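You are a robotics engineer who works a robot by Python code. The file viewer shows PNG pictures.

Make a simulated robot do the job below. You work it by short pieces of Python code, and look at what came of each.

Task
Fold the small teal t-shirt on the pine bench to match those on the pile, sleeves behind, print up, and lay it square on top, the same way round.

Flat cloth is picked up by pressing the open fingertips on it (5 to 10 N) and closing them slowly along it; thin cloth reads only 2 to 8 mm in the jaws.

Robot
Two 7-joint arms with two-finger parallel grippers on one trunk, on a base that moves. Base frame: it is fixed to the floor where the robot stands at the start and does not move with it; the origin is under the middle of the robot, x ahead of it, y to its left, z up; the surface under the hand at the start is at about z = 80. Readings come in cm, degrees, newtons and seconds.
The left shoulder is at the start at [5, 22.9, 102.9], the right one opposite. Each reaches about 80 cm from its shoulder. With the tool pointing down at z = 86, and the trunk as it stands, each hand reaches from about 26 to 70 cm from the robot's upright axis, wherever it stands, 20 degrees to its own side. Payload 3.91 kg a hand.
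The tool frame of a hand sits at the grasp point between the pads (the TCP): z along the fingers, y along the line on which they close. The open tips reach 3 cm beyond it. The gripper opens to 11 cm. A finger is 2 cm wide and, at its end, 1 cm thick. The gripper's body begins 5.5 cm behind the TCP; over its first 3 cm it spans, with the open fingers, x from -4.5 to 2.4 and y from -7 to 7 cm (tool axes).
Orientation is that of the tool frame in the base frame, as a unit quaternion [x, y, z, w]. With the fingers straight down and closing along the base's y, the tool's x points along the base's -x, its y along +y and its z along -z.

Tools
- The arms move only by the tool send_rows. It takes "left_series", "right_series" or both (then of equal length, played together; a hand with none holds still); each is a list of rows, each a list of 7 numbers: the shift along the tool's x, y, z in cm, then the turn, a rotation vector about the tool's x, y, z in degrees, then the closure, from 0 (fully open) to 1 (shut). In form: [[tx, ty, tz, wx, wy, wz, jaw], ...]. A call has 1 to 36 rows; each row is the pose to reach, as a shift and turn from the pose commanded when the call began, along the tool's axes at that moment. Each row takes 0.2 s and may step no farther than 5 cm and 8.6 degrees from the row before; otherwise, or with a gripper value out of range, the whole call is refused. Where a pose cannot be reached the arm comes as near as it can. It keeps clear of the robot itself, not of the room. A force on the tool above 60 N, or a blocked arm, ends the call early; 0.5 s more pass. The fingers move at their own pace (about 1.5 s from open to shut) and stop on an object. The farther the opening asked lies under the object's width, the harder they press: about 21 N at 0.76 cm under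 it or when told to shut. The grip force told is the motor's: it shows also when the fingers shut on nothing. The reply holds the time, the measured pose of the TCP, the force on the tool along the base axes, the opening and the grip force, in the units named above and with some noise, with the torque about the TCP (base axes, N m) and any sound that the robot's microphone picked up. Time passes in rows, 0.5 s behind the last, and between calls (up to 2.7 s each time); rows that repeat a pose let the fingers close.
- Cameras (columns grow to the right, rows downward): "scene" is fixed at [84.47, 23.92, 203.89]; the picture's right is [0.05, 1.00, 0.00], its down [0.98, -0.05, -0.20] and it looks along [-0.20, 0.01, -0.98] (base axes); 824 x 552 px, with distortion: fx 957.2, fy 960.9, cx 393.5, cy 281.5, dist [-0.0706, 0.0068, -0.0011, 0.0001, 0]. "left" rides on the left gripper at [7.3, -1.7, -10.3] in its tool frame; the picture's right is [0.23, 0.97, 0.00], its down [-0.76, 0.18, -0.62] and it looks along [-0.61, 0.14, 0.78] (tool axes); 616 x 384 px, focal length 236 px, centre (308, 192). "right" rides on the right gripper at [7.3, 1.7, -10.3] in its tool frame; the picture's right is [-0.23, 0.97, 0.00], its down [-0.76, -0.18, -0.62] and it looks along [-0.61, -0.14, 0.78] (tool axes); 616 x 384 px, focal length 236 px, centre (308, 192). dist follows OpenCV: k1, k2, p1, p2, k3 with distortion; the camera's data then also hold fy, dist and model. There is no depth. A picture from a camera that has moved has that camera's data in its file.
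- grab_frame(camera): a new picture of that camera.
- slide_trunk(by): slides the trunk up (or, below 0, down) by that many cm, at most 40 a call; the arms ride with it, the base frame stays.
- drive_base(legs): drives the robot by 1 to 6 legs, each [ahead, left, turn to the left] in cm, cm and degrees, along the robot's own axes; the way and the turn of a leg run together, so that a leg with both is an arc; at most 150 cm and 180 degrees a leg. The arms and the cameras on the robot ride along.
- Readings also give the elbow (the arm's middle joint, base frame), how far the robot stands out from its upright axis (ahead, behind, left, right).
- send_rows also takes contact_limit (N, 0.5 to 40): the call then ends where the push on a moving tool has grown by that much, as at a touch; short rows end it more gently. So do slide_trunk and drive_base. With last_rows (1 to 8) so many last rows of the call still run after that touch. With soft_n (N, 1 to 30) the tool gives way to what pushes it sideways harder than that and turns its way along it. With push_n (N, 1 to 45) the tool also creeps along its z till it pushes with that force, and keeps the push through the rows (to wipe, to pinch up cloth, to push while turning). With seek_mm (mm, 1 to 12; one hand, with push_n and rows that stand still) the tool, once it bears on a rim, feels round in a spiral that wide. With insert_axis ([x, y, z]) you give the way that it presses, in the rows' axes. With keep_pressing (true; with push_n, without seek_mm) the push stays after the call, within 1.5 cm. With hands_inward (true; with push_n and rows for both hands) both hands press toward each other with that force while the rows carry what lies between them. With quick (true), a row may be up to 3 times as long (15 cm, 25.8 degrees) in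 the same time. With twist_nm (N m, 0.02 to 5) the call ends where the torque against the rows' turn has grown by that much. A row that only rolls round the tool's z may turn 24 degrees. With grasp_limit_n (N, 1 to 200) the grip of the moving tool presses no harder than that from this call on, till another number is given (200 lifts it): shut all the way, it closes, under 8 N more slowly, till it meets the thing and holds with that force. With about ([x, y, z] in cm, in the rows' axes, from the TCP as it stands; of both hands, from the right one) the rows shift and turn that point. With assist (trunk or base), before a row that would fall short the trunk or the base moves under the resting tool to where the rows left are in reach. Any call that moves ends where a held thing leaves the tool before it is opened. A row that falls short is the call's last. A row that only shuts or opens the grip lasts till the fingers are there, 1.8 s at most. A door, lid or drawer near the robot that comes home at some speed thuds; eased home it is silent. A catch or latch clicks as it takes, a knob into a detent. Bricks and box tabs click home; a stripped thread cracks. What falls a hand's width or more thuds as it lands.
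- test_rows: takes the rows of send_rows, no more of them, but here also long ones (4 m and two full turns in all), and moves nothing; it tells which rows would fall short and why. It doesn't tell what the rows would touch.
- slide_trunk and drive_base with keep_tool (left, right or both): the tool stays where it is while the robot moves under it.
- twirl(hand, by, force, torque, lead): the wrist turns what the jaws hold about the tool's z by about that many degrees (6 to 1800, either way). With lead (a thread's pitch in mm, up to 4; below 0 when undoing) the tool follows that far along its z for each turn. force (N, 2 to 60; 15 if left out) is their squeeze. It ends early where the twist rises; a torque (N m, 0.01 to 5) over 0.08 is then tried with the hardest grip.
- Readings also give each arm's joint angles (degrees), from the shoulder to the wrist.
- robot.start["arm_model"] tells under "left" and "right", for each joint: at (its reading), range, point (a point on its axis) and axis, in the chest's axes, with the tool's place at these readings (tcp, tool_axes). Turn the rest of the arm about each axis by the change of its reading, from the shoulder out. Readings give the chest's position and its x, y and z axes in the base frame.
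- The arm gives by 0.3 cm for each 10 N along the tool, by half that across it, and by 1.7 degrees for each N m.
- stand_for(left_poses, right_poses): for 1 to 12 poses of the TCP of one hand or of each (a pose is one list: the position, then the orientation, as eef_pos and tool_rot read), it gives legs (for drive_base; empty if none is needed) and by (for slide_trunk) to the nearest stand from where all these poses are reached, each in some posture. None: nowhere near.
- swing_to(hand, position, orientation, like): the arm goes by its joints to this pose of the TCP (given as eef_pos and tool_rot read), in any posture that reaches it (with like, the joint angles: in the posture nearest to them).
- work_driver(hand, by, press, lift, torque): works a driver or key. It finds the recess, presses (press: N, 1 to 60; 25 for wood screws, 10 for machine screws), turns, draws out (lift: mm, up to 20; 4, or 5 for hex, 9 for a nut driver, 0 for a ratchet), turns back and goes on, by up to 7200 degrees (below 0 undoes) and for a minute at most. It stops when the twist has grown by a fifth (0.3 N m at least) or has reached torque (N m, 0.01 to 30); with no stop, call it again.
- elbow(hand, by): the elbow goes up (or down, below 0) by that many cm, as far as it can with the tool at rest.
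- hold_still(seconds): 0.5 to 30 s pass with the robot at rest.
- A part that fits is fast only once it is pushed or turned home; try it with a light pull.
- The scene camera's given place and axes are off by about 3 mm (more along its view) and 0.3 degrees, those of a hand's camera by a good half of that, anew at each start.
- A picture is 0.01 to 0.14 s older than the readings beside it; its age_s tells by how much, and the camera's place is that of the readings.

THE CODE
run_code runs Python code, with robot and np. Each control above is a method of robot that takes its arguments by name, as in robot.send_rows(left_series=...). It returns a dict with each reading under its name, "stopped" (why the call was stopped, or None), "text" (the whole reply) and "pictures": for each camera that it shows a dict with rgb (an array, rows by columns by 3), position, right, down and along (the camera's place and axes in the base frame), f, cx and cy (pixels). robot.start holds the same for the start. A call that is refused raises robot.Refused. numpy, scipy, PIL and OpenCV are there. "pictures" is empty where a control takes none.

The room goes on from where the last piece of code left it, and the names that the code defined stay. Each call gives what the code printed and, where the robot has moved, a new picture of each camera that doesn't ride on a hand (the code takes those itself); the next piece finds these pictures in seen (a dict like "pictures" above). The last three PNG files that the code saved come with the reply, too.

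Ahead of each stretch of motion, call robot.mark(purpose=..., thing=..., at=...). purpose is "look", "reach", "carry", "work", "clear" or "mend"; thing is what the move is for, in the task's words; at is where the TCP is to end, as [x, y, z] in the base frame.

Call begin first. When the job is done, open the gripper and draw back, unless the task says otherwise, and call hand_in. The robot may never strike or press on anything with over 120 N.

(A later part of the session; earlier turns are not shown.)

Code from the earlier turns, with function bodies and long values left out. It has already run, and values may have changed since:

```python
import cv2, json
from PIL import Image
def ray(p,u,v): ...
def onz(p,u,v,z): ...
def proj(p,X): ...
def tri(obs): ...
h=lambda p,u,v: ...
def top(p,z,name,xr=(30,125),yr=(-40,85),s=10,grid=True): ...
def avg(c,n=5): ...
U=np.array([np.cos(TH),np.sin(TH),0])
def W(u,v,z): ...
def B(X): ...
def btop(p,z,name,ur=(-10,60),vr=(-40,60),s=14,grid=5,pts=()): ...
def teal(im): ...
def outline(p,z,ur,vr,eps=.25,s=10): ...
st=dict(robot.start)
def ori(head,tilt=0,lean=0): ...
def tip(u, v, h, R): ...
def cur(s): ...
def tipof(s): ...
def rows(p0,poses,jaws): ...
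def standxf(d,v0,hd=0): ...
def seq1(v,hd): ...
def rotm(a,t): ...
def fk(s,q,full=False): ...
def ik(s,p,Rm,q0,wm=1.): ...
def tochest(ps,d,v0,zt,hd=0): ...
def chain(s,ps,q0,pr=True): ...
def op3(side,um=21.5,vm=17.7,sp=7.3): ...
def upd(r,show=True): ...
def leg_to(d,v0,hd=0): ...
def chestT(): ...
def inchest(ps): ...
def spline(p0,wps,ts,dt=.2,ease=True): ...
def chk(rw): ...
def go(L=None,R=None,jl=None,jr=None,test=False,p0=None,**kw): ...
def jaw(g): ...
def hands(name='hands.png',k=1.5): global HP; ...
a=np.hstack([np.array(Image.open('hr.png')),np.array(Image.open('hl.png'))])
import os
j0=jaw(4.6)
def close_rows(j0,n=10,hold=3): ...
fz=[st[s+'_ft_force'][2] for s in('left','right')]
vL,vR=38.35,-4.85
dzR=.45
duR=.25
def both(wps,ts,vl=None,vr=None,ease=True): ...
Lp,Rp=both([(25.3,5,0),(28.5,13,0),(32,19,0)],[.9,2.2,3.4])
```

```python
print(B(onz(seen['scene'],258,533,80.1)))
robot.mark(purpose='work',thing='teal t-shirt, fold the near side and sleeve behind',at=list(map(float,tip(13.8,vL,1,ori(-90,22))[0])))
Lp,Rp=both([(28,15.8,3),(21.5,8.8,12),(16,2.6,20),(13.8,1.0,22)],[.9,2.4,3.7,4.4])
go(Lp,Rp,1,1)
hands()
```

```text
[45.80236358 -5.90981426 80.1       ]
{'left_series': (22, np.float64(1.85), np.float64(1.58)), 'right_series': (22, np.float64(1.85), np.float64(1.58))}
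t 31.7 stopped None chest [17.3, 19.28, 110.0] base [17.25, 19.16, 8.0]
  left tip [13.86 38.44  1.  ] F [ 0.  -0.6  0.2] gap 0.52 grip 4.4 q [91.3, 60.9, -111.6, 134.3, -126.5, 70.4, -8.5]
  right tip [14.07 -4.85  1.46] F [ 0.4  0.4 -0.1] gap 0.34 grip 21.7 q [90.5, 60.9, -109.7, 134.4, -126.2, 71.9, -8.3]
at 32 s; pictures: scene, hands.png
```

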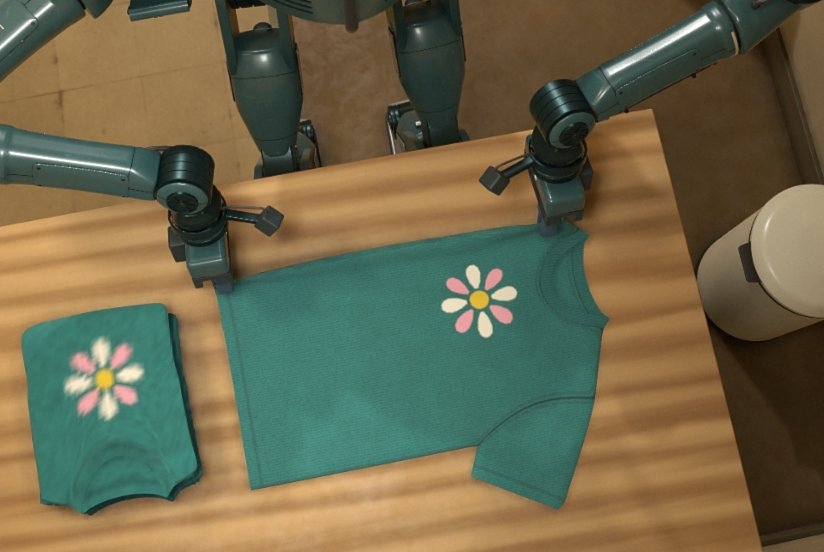

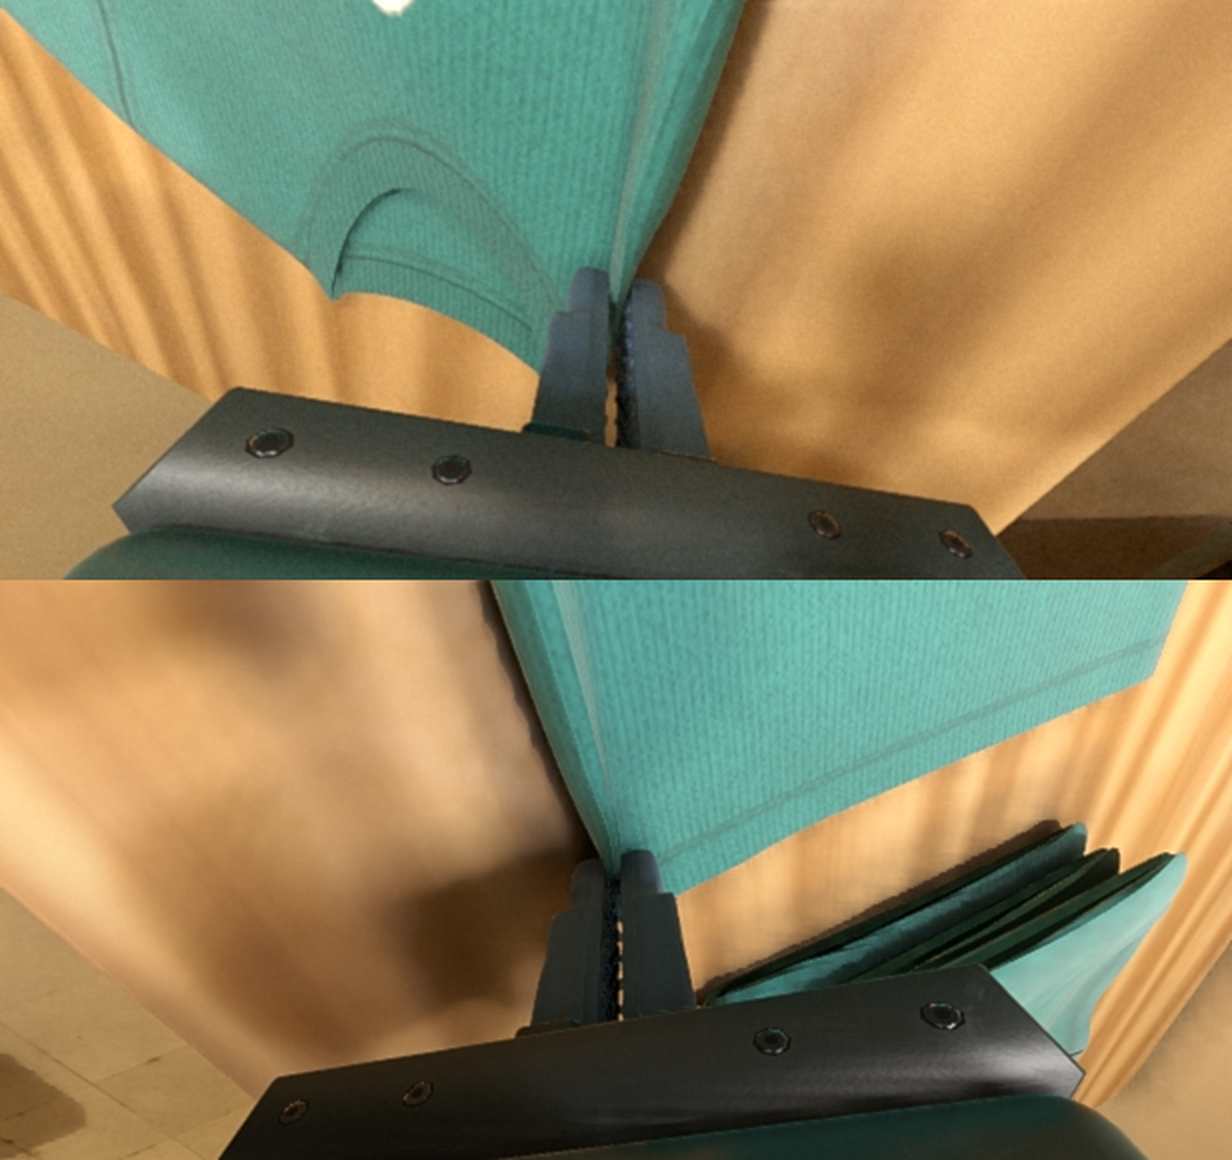

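```python
def flower(p,z):
    im=p['rgb'].astype(int);m=((im[...,0]>190)&(im[...,1]>150)&(im[...,2]<95)&(im[...,0]-im[...,2]>130)).astype(np.uint8)
    n,lab,s,c=cv2.connectedComponentsWithStats(m);out=[]
    for i in range(1,n):
        if 60<s[i,4]<6000:
            x,y=c[i];r=int(np.sqrt(s[i,4])*2.2);w=p['rgb'][max(0,int(y)-r):int(y)+r,max(0,int(x)-r):int(x)+r]
            if teal(w).mean()>.12: out.append(B(onz(p,x,y,z)).round(2))
    return out
S1=seen['scene'];print(flower(S1,80.6));print(outline(S1,80.2,(25,58),(-8,58)).round(1).tolist())
fu=[f for f in flower(S1,80.6) if f[1]>0][0][0]
uF2=fu+9.9;print(uF2)
robot.mark(purpose='clear',thing='teal t-shirt',at=list(map(float,tip(13,vL,5,ori(-90,18))[0])))
Lp,Rp=both([(13.8,1.0,22),(13.6,1.4,22),(12.6,4.2,19),(15,7,12),(25,6.5,3),(uF2,2.6,0)],[.6,1.0,1.8,2.4,3.3,4.4],ease=False)
jj=[jaw(2.4)]*10+[jaw(4.6)]*12
go(Lp[:10],Rp[:10],jj[:10],jj[:10])
robot.mark(purpose='reach',thing='teal t-shirt, far fold line at shoulder and hem',at=list(map(float,tip(uF2,vL,0,ori(-90))[0])))
go(Lp[10:],Rp[10:],jj[10:],jj[10:])
hands()
S2=robot.grab_frame(camera='scene')['pictures']['scene']
btop(S2,80.5,'shirt.png',(4,56),(-12,50),20)
```

```text
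[array([21.77, 27.38, 80.6 ]), array([ 23.04, -22.42,  80.6 ])]
[[40.1, -5.9], [40.1, 23.2], [40.4, 23.4], [43.8, 22.0], [49.7, 32.0], [48.5, 33.2], [39.0, 38.6], [29.3, 42.1], [27.2, 43.6], [26.4, 42.8], [25.0, 42.3], [25.0, 31.4], [25.6, 30.8], [25.0, 28.4], [26.0, 28.4], [26.8, 27.6], [26.4, 26.7], [25.0, 26.5], [25.0, 25.6], [25.7, 24.6], [25.0, 23.5], [25.0, -6.1]]
31.67
{'left_series': (10, np.float64(1.22), np.float64(2.33)), 'right_series': (10, np.float64(1.22), np.float64(2.33))}
t 34.3 stopped None chest [17.3, 19.28, 110.0] base [17.25, 19.15, 8.0]
  left tip [12.86 38.31  5.32] F [-0.5 -0.2  0.2] gap 2.42 grip 0.0 q [97.3, 61.5, -106.4, 134.8, -111.1, 76.1, -13.2]
  right tip [13.22 -4.86  5.76] F [ 0.8  0.2 -0.2] gap 2.44 grip 0.0 q [96.5, 62.1, -104.4, 134.1, -109.7, 76.6, -15.0]
{'left_series': (12, np.float64(2.75), np.float64(2.41)), 'right_series': (12, np.float64(2.75), np.float64(2.33))}
t 37.1 stopped None chest [17.29, 19.28, 110.03] base [17.25, 19.16, 8.0]
  left tip [31.66 38.3   2.57] F [-0.5 -0.3  0. ] gap 4.6 grip 0.1 q [91.5, 32.0, -103.4, 70.0, -84.5, 78.6, -52.9]
  right tip [31.9  -4.94  3.08] F [0.1 0.1 0.6] gap 4.65 grip 0.1 q [90.6, 32.2, -100.8, 69.5, -86.2, 80.5, -53.1]
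at 37 s; pictures: scene, hands.png, shirt.png
```

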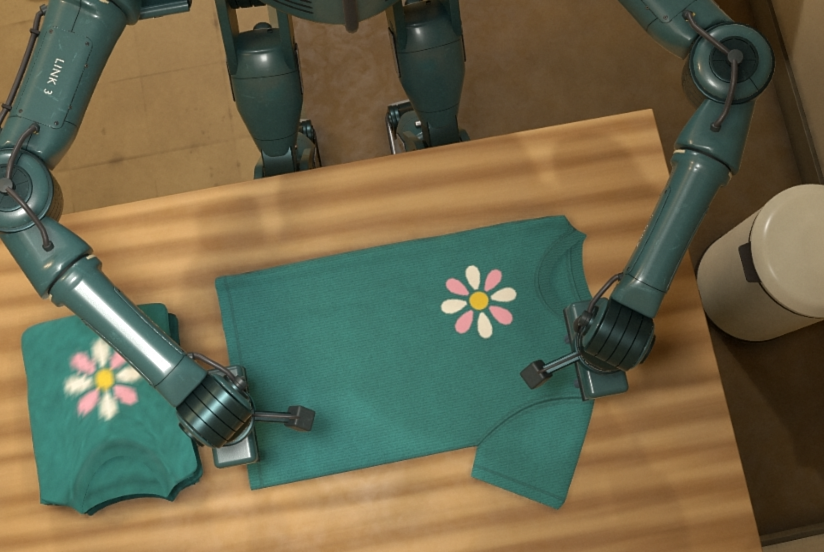

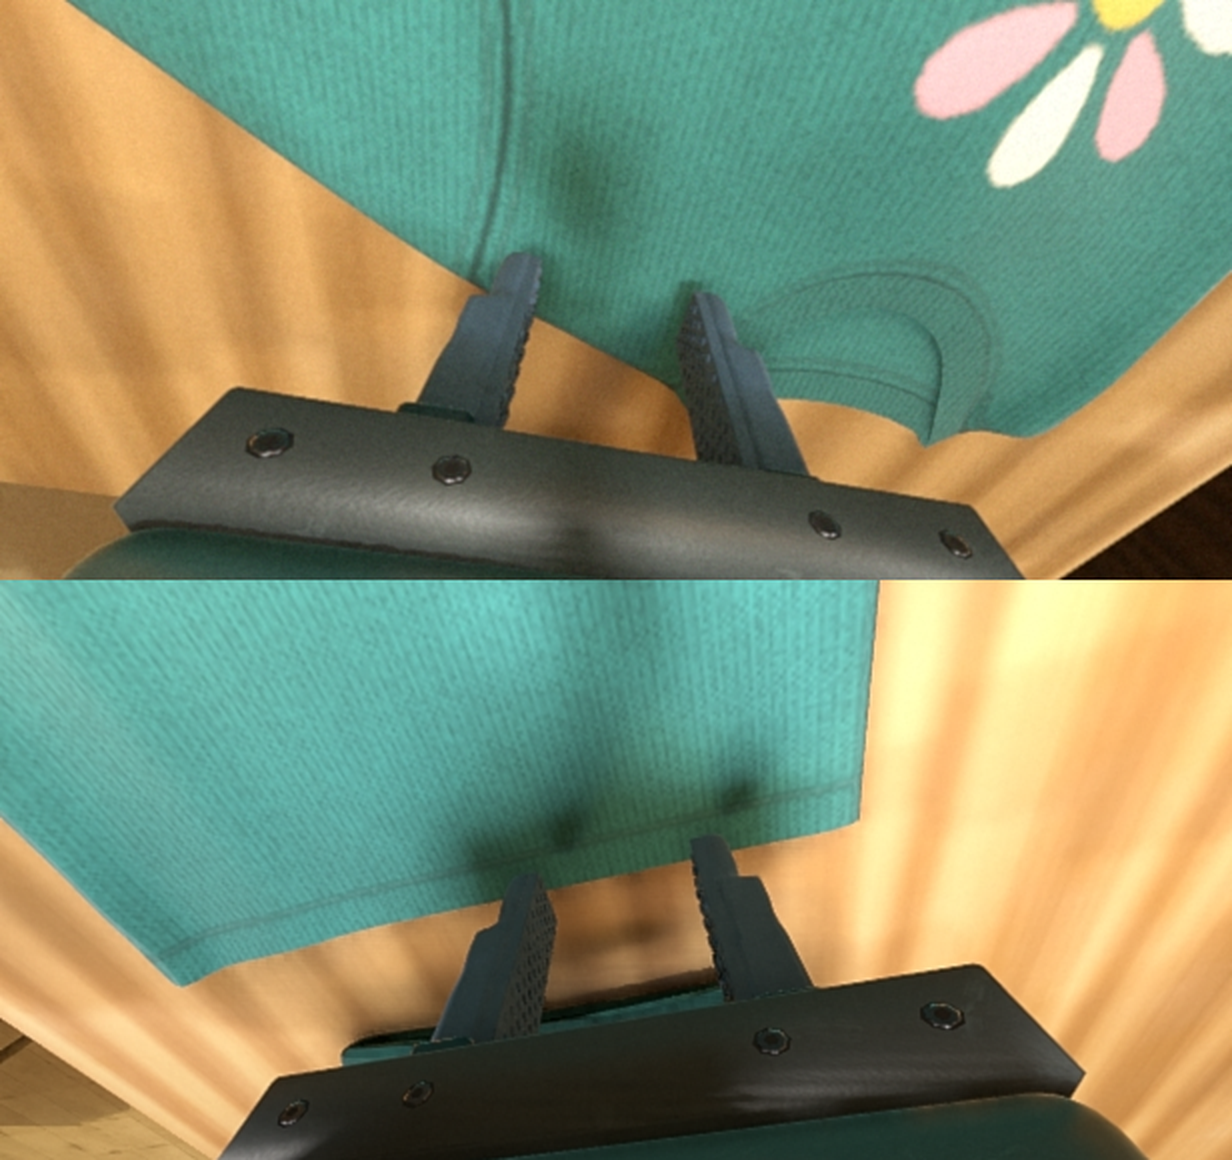

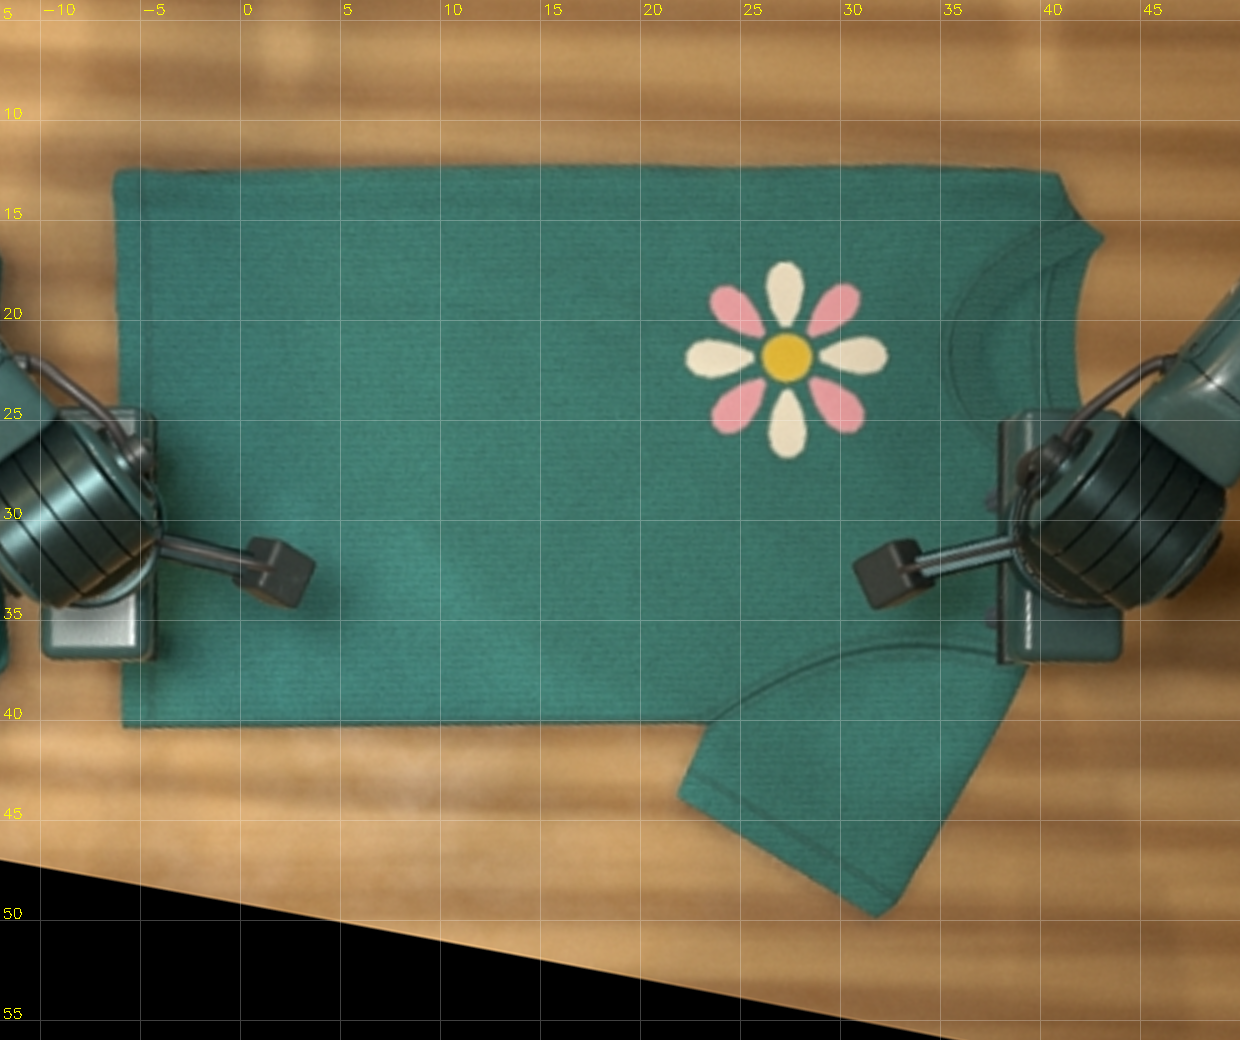

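```python
vL,vR,duR=38.4,-4.4,.45
Lp,Rp=both([(31.8,.7,0)],[.6],ease=False);Lp+=[Lp[-1]]*5;Rp+=[Rp[-1]]*5
r=go(Lp,Rp,j0,j0,push_n=7,keep_pressing=True)
fz=[st[s+'_ft_force'][2] for s in('left','right')];print(fz)
def close_shift(s,j0,D,n=12,hold=4):
    d=cur(s)[1].inv().apply(D)
    return [[float(d[0]*(i+1)/n),float(d[1]*(i+1)/n),0,0,0,0,float(j0+(1-j0)*(i+1)/n)] for i in range(n)]+[[float(d[0]),float(d[1]),0,0,0,0,1.]]*hold
if min(fz)>4.5:
    upd(robot.send_rows(left_series=close_shift('left',j0,-2.05*U),right_series=close_shift('right',j0,-2.05*U),push_n=7))
hands()
S2=robot.grab_frame(camera='scene')['pictures']['scene'];print(flower(S2,80.6))
btop(S2,80.5,'shirt.png',(4,56),(-12,50),20)
```

```text
{'left_series': (8, np.float64(0.63), np.float64(0.05)), 'right_series': (8, np.float64(0.68), np.float64(0.14))}
t 38.8 stopped None chest [17.21, 19.25, 110.0] base [17.25, 19.16, 8.0]
  left tip [31.84 38.39  0.09] F [-0.6  1.4  7.7] gap 4.6 grip 0.3 q [88.9, 31.1, -103.9, 68.0, -85.5, 76.3, -53.7]
  right tip [32.29 -4.41  0.53] F [-0.2 -0.5  6.5] gap 4.63 grip 0.0 q [87.8, 30.6, -101.0, 66.9, -87.1, 77.8, -53.7]
[7.7, 6.5]
t 42.2 stopped None chest [17.23, 19.25, 110.01] base [17.25, 19.16, 8.0]
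  left tip [29.93 38.3   0.09] F [ 0.9 -0.1  6.8] gap 0.44 grip 6.9 q [89.5, 34.5, -104.3, 75.3, -87.0, 75.3, -49.8]
  right tip [30.41 -4.28  0.51] F [2.1 0.7 6.7] gap 0.36 grip 21.9 q [88.2, 33.6, -101.3, 73.6, -88.0, 77.5, -49.8]
[array([22.13, 27.31, 80.6 ]), array([ 23.04, -22.43,  80.6 ])]
at 42 s; pictures: scene, hands.png, shirt.png
```

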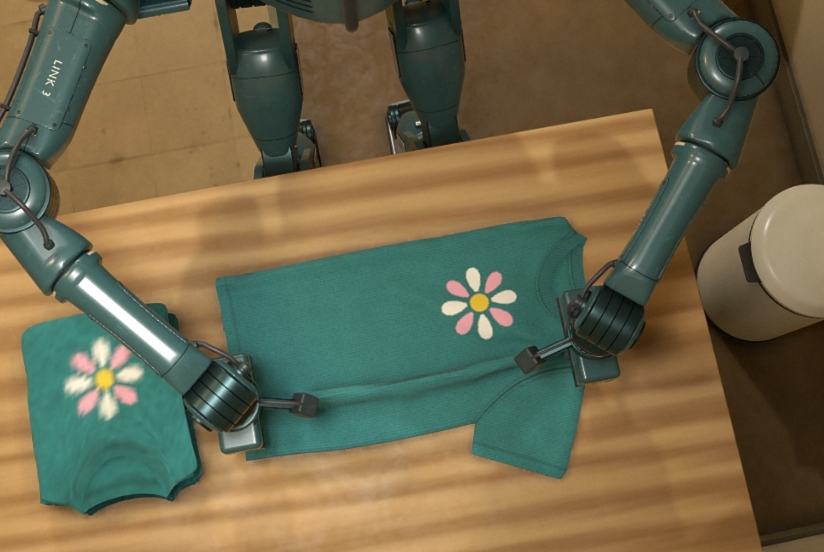

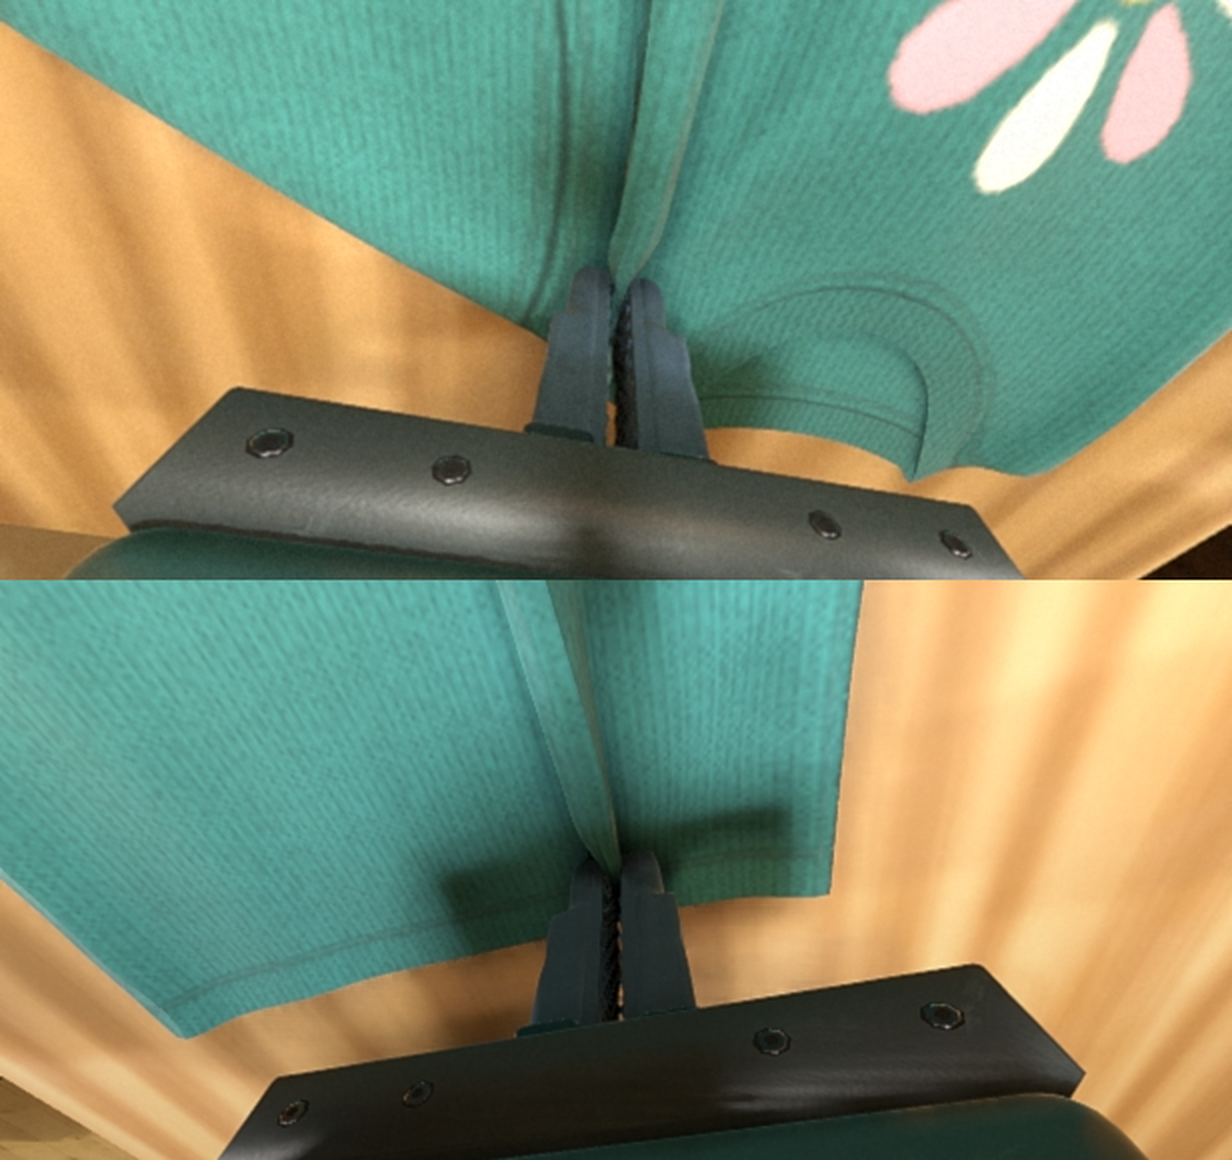

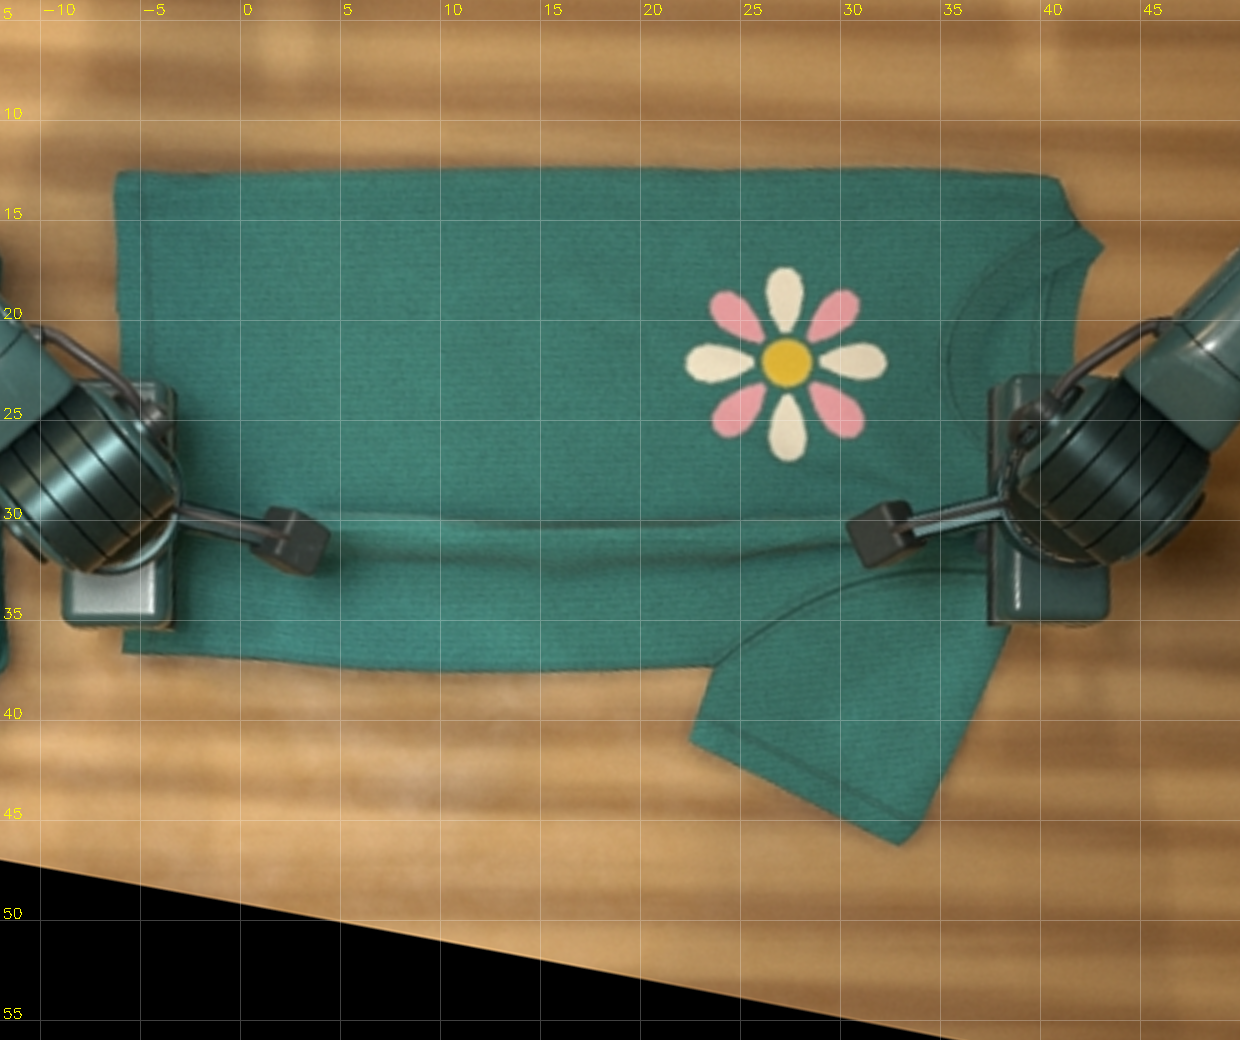

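```python
vL,vR=38.45,-4.42
robot.mark(purpose='work',thing='teal t-shirt, fold the far side and sleeve behind',at=list(map(float,tip(14.3,vL,18,ori(-90))[0])))
Lp,Rp=both([(27.2,5.7,0),(22.6,11.8,0),(17.7,16.3,0),(14.3,18.3,0)],[1.0,2.1,3.1,3.8])
go(Lp,Rp,1,1)
hands()
```

```text
{'left_series': (19, np.float64(1.83), np.float64(0.16)), 'right_series': (19, np.float64(1.83), np.float64(0.09))}
t 46.5 stopped None chest [17.29, 19.27, 109.89] base [17.25, 19.16, 8.0]
  left tip [14.4  38.45 18.03] F [ 0.2 -0.  -0.4] gap 0.44 grip 5.7 q [111.2, 53.9, -96.0, 114.6, -73.7, 95.1, -28.9]
  right tip [14.67 -4.54 18.44] F [ 0.4  0.6 -0.3] gap 0.36 grip 21.7 q [109.2, 53.2, -93.0, 114.0, -74.2, 96.6, -28.4]
at 46 s; pictures: scene, hands.png
```

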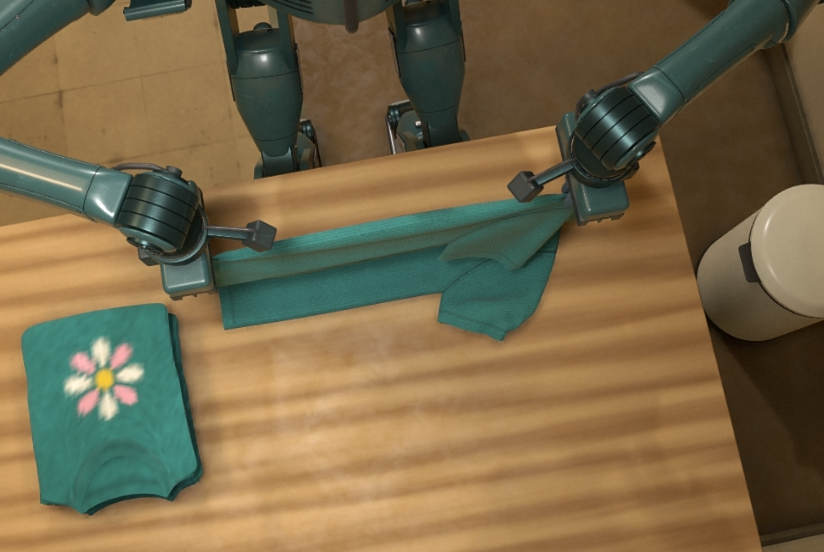

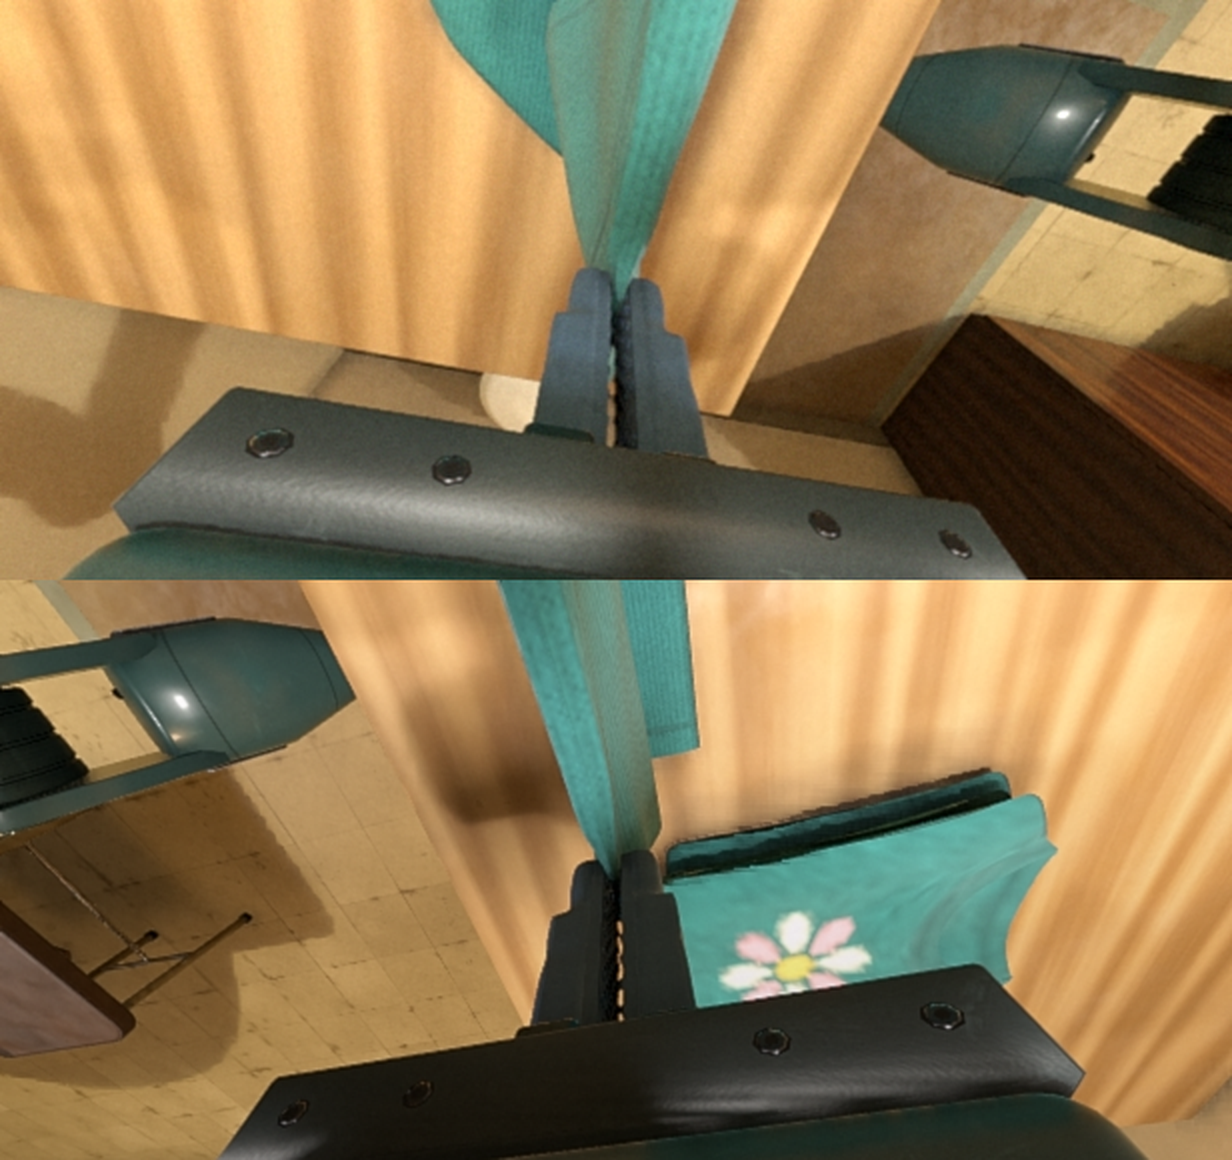

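```python
S3=avg('scene')
Image.fromarray(S3['rgb'][170:360,400:620]).resize((1320,1140),Image.LANCZOS).save('z.png')
btop(S3,80.3,'shirt.png',(0,36),(-12,50),20)
```

```text
at 47 s; pictures: z.png, shirt.png
```

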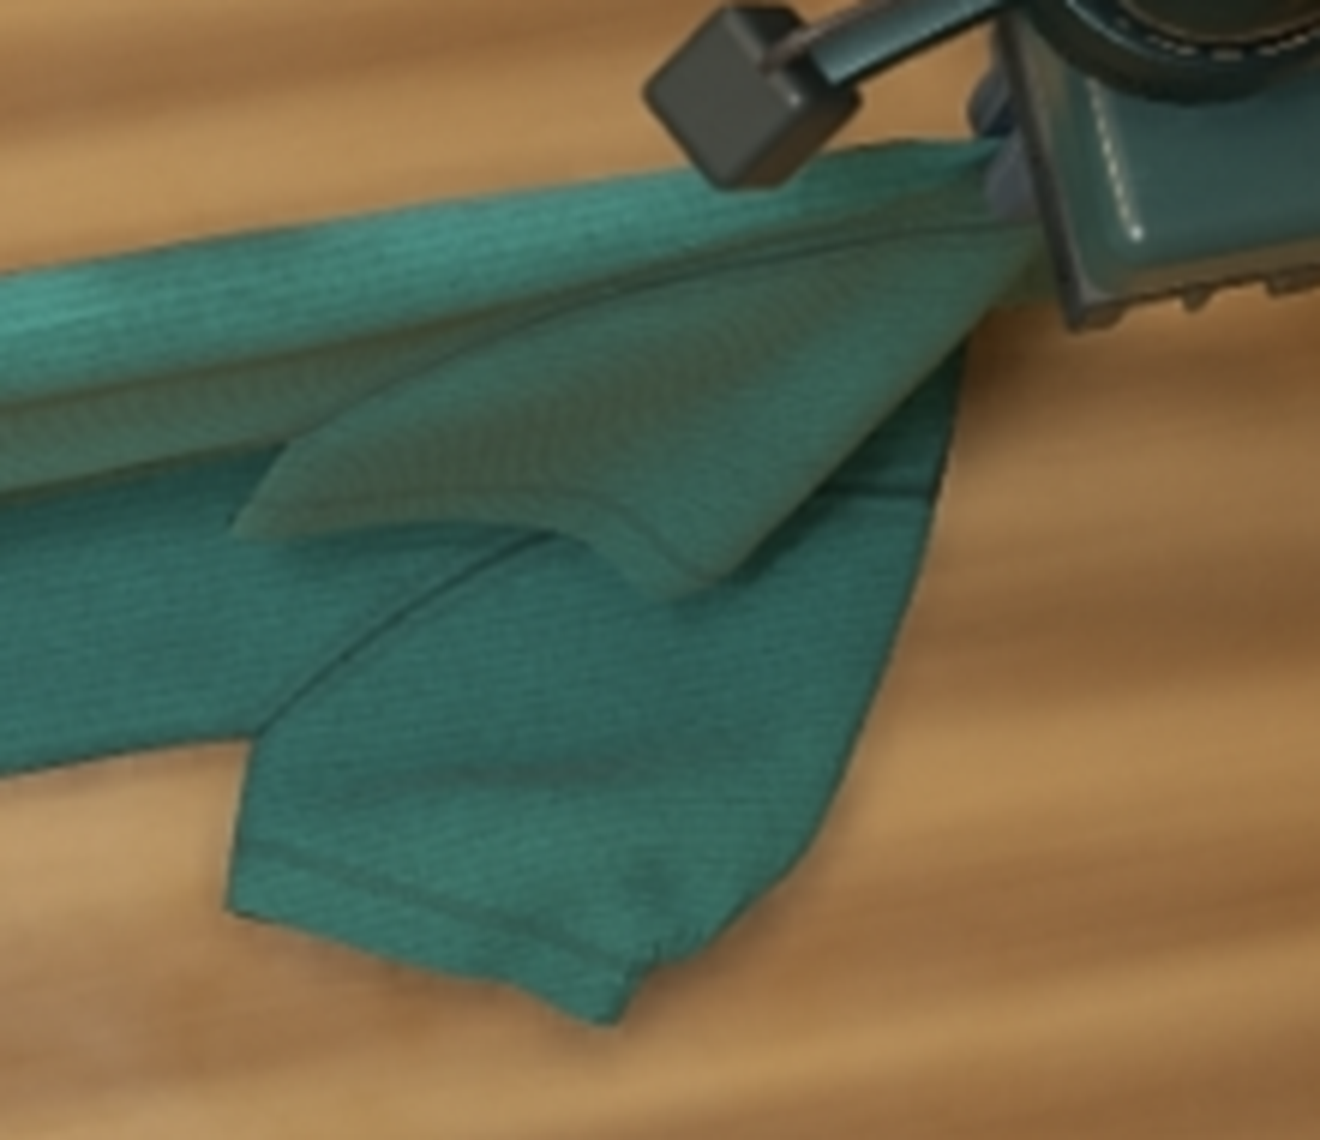

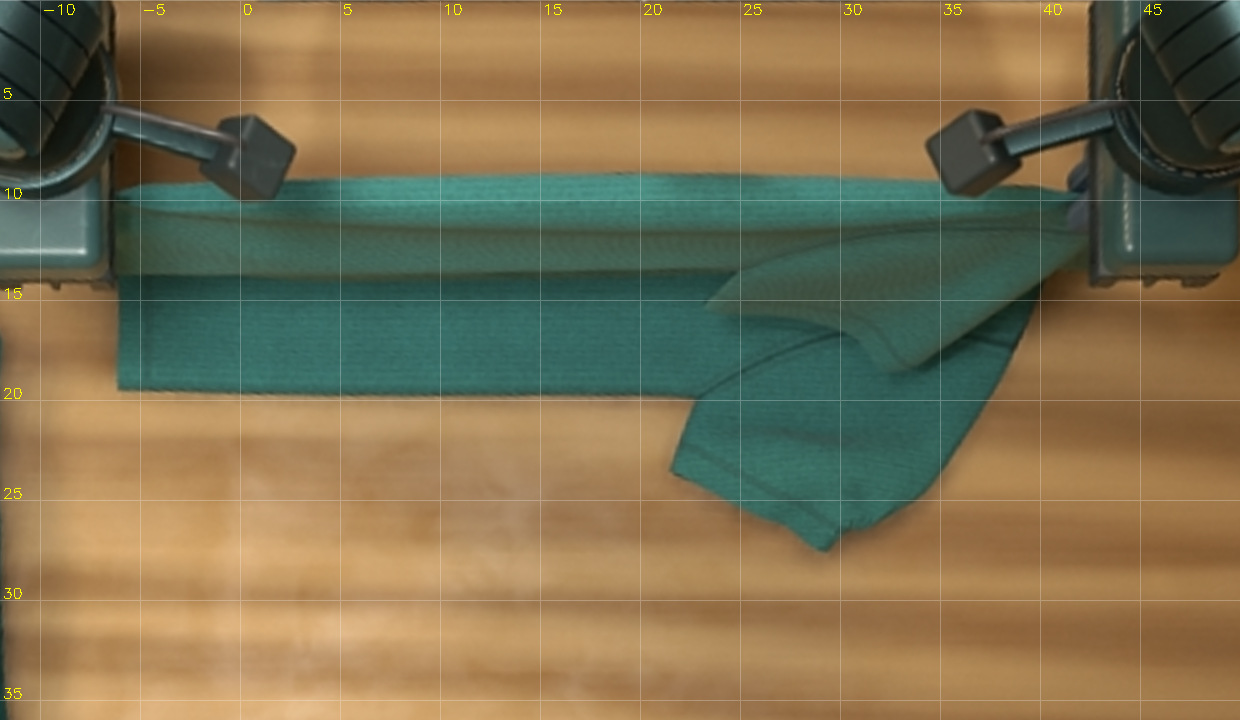

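```python
L3=avg('left')
im=L3['rgb'].copy()
for h_ in range(0,9):
    X=onz(S3,511.5,269.5,80+h_);uv=proj(L3,X);print(h_,B(X).round(1),uv.round(1))
big=cv2.resize(im[0:150,200:400],None,fx=6,fy=6,interpolation=cv2.INTER_CUBIC)
for h_ in range(0,9,1):
    uv=proj(L3,onz(S3,511.5,269.5,80+h_));cv2.circle(big,(int((uv[0]-200+.5)*6),int((uv[1]+.5)*6)),3,(255,0,0),-1)
Image.fromarray(big).save('z.png')
```

```text
0 [18.5 32.5 80. ] [282.1  13.9]
1 [18.7 32.4 81. ] [279.8  11.7]
2 [18.9 32.2 82. ] [277.3   9.3]
3 [19.1 32.  83. ] [274.6   6.8]
4 [19.3 31.9 84. ] [271.6   4. ]
5 [19.5 31.7 85. ] [268.4   1. ]
6 [19.7 31.5 86. ] [264.9  -2.2]
7 [19.9 31.4 87. ] [261.1  -5.8]
8 [20.1 31.2 88. ] [256.8  -9.8]
at 47 s; pictures: z.png
```

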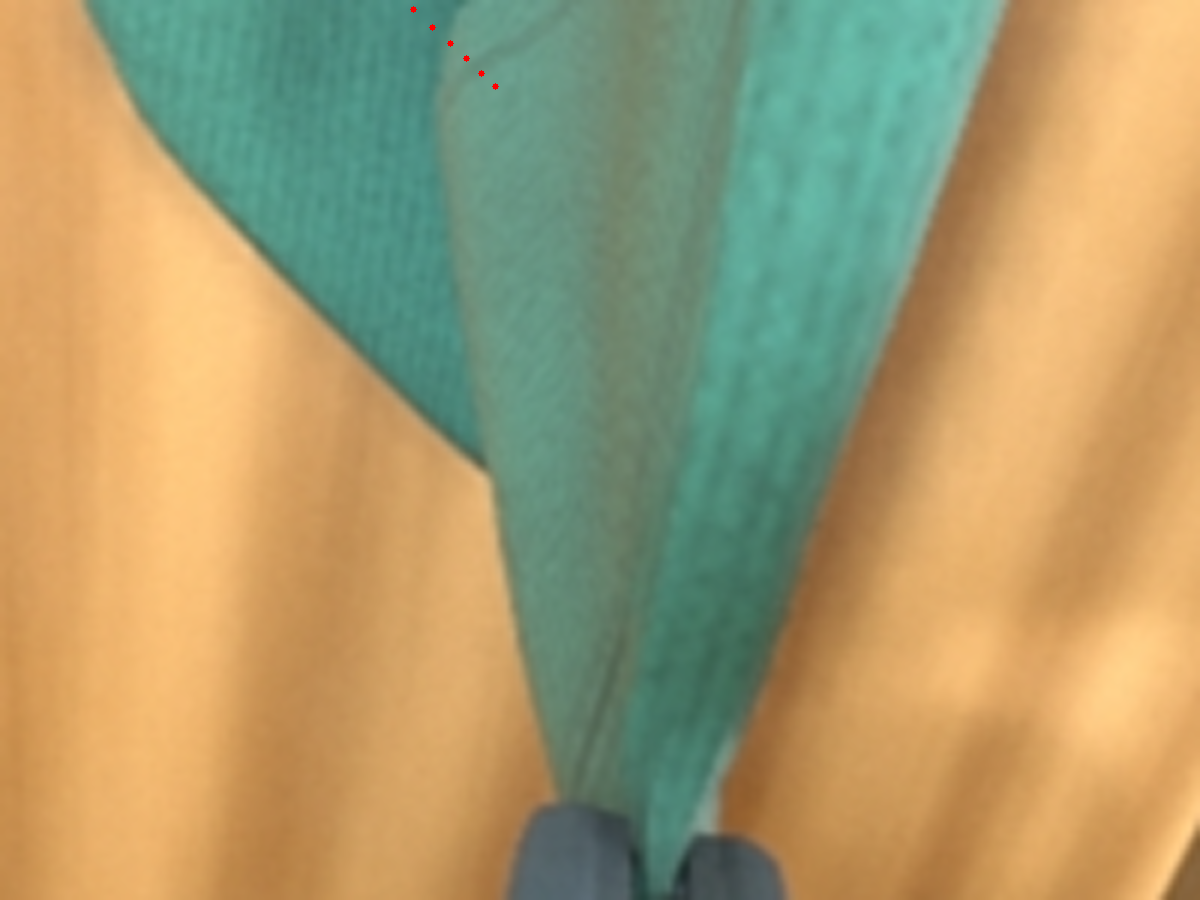

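```python
robot.mark(purpose='work',thing='teal t-shirt, fold the far side and sleeve behind',at=list(map(float,tip(29.6,vL,1,ori(-90,-22))[0])))
Lp,Rp=both([(17.2,16.7,-15),(20.5,12.8,-24),(24.3,7,-24),(28,2.6,-22),(29.6,1.1,-22)],[1.0,1.9,3.0,3.9,4.4])
go(Lp,Rp,1,1)
hands()
S4=robot.grab_frame(camera='scene')['pictures']['scene'];print(flower(S4,81))
btop(S4,80.7,'shirt.png',(4,44),(-12,50),20)
```

```text
{'left_series': (22, np.float64(1.73), np.float64(3.76)), 'right_series': (22, np.float64(1.73), np.float64(3.79))}
t 51.9 stopped None chest [17.29, 19.27, 109.9] base [17.25, 19.16, 8.0]
  left tip [29.52 38.44  1.08] F [-0.2 -0.2  0.2] gap 0.44 grip 6.1 q [86.3, 17.4, -104.1, 39.3, -72.6, 98.6, -69.3]
  right tip [30.   -4.36  1.54] F [-0.1  0.5  1. ] gap 0.36 grip 21.0 q [85.5, 16.2, -100.5, 37.2, -75.6, 100.2, -69.3]
[array([21.67, 27.43, 81.  ]), array([ 23.1 , -22.32,  81.  ])]
at 52 s; pictures: scene, hands.png, shirt.png
```

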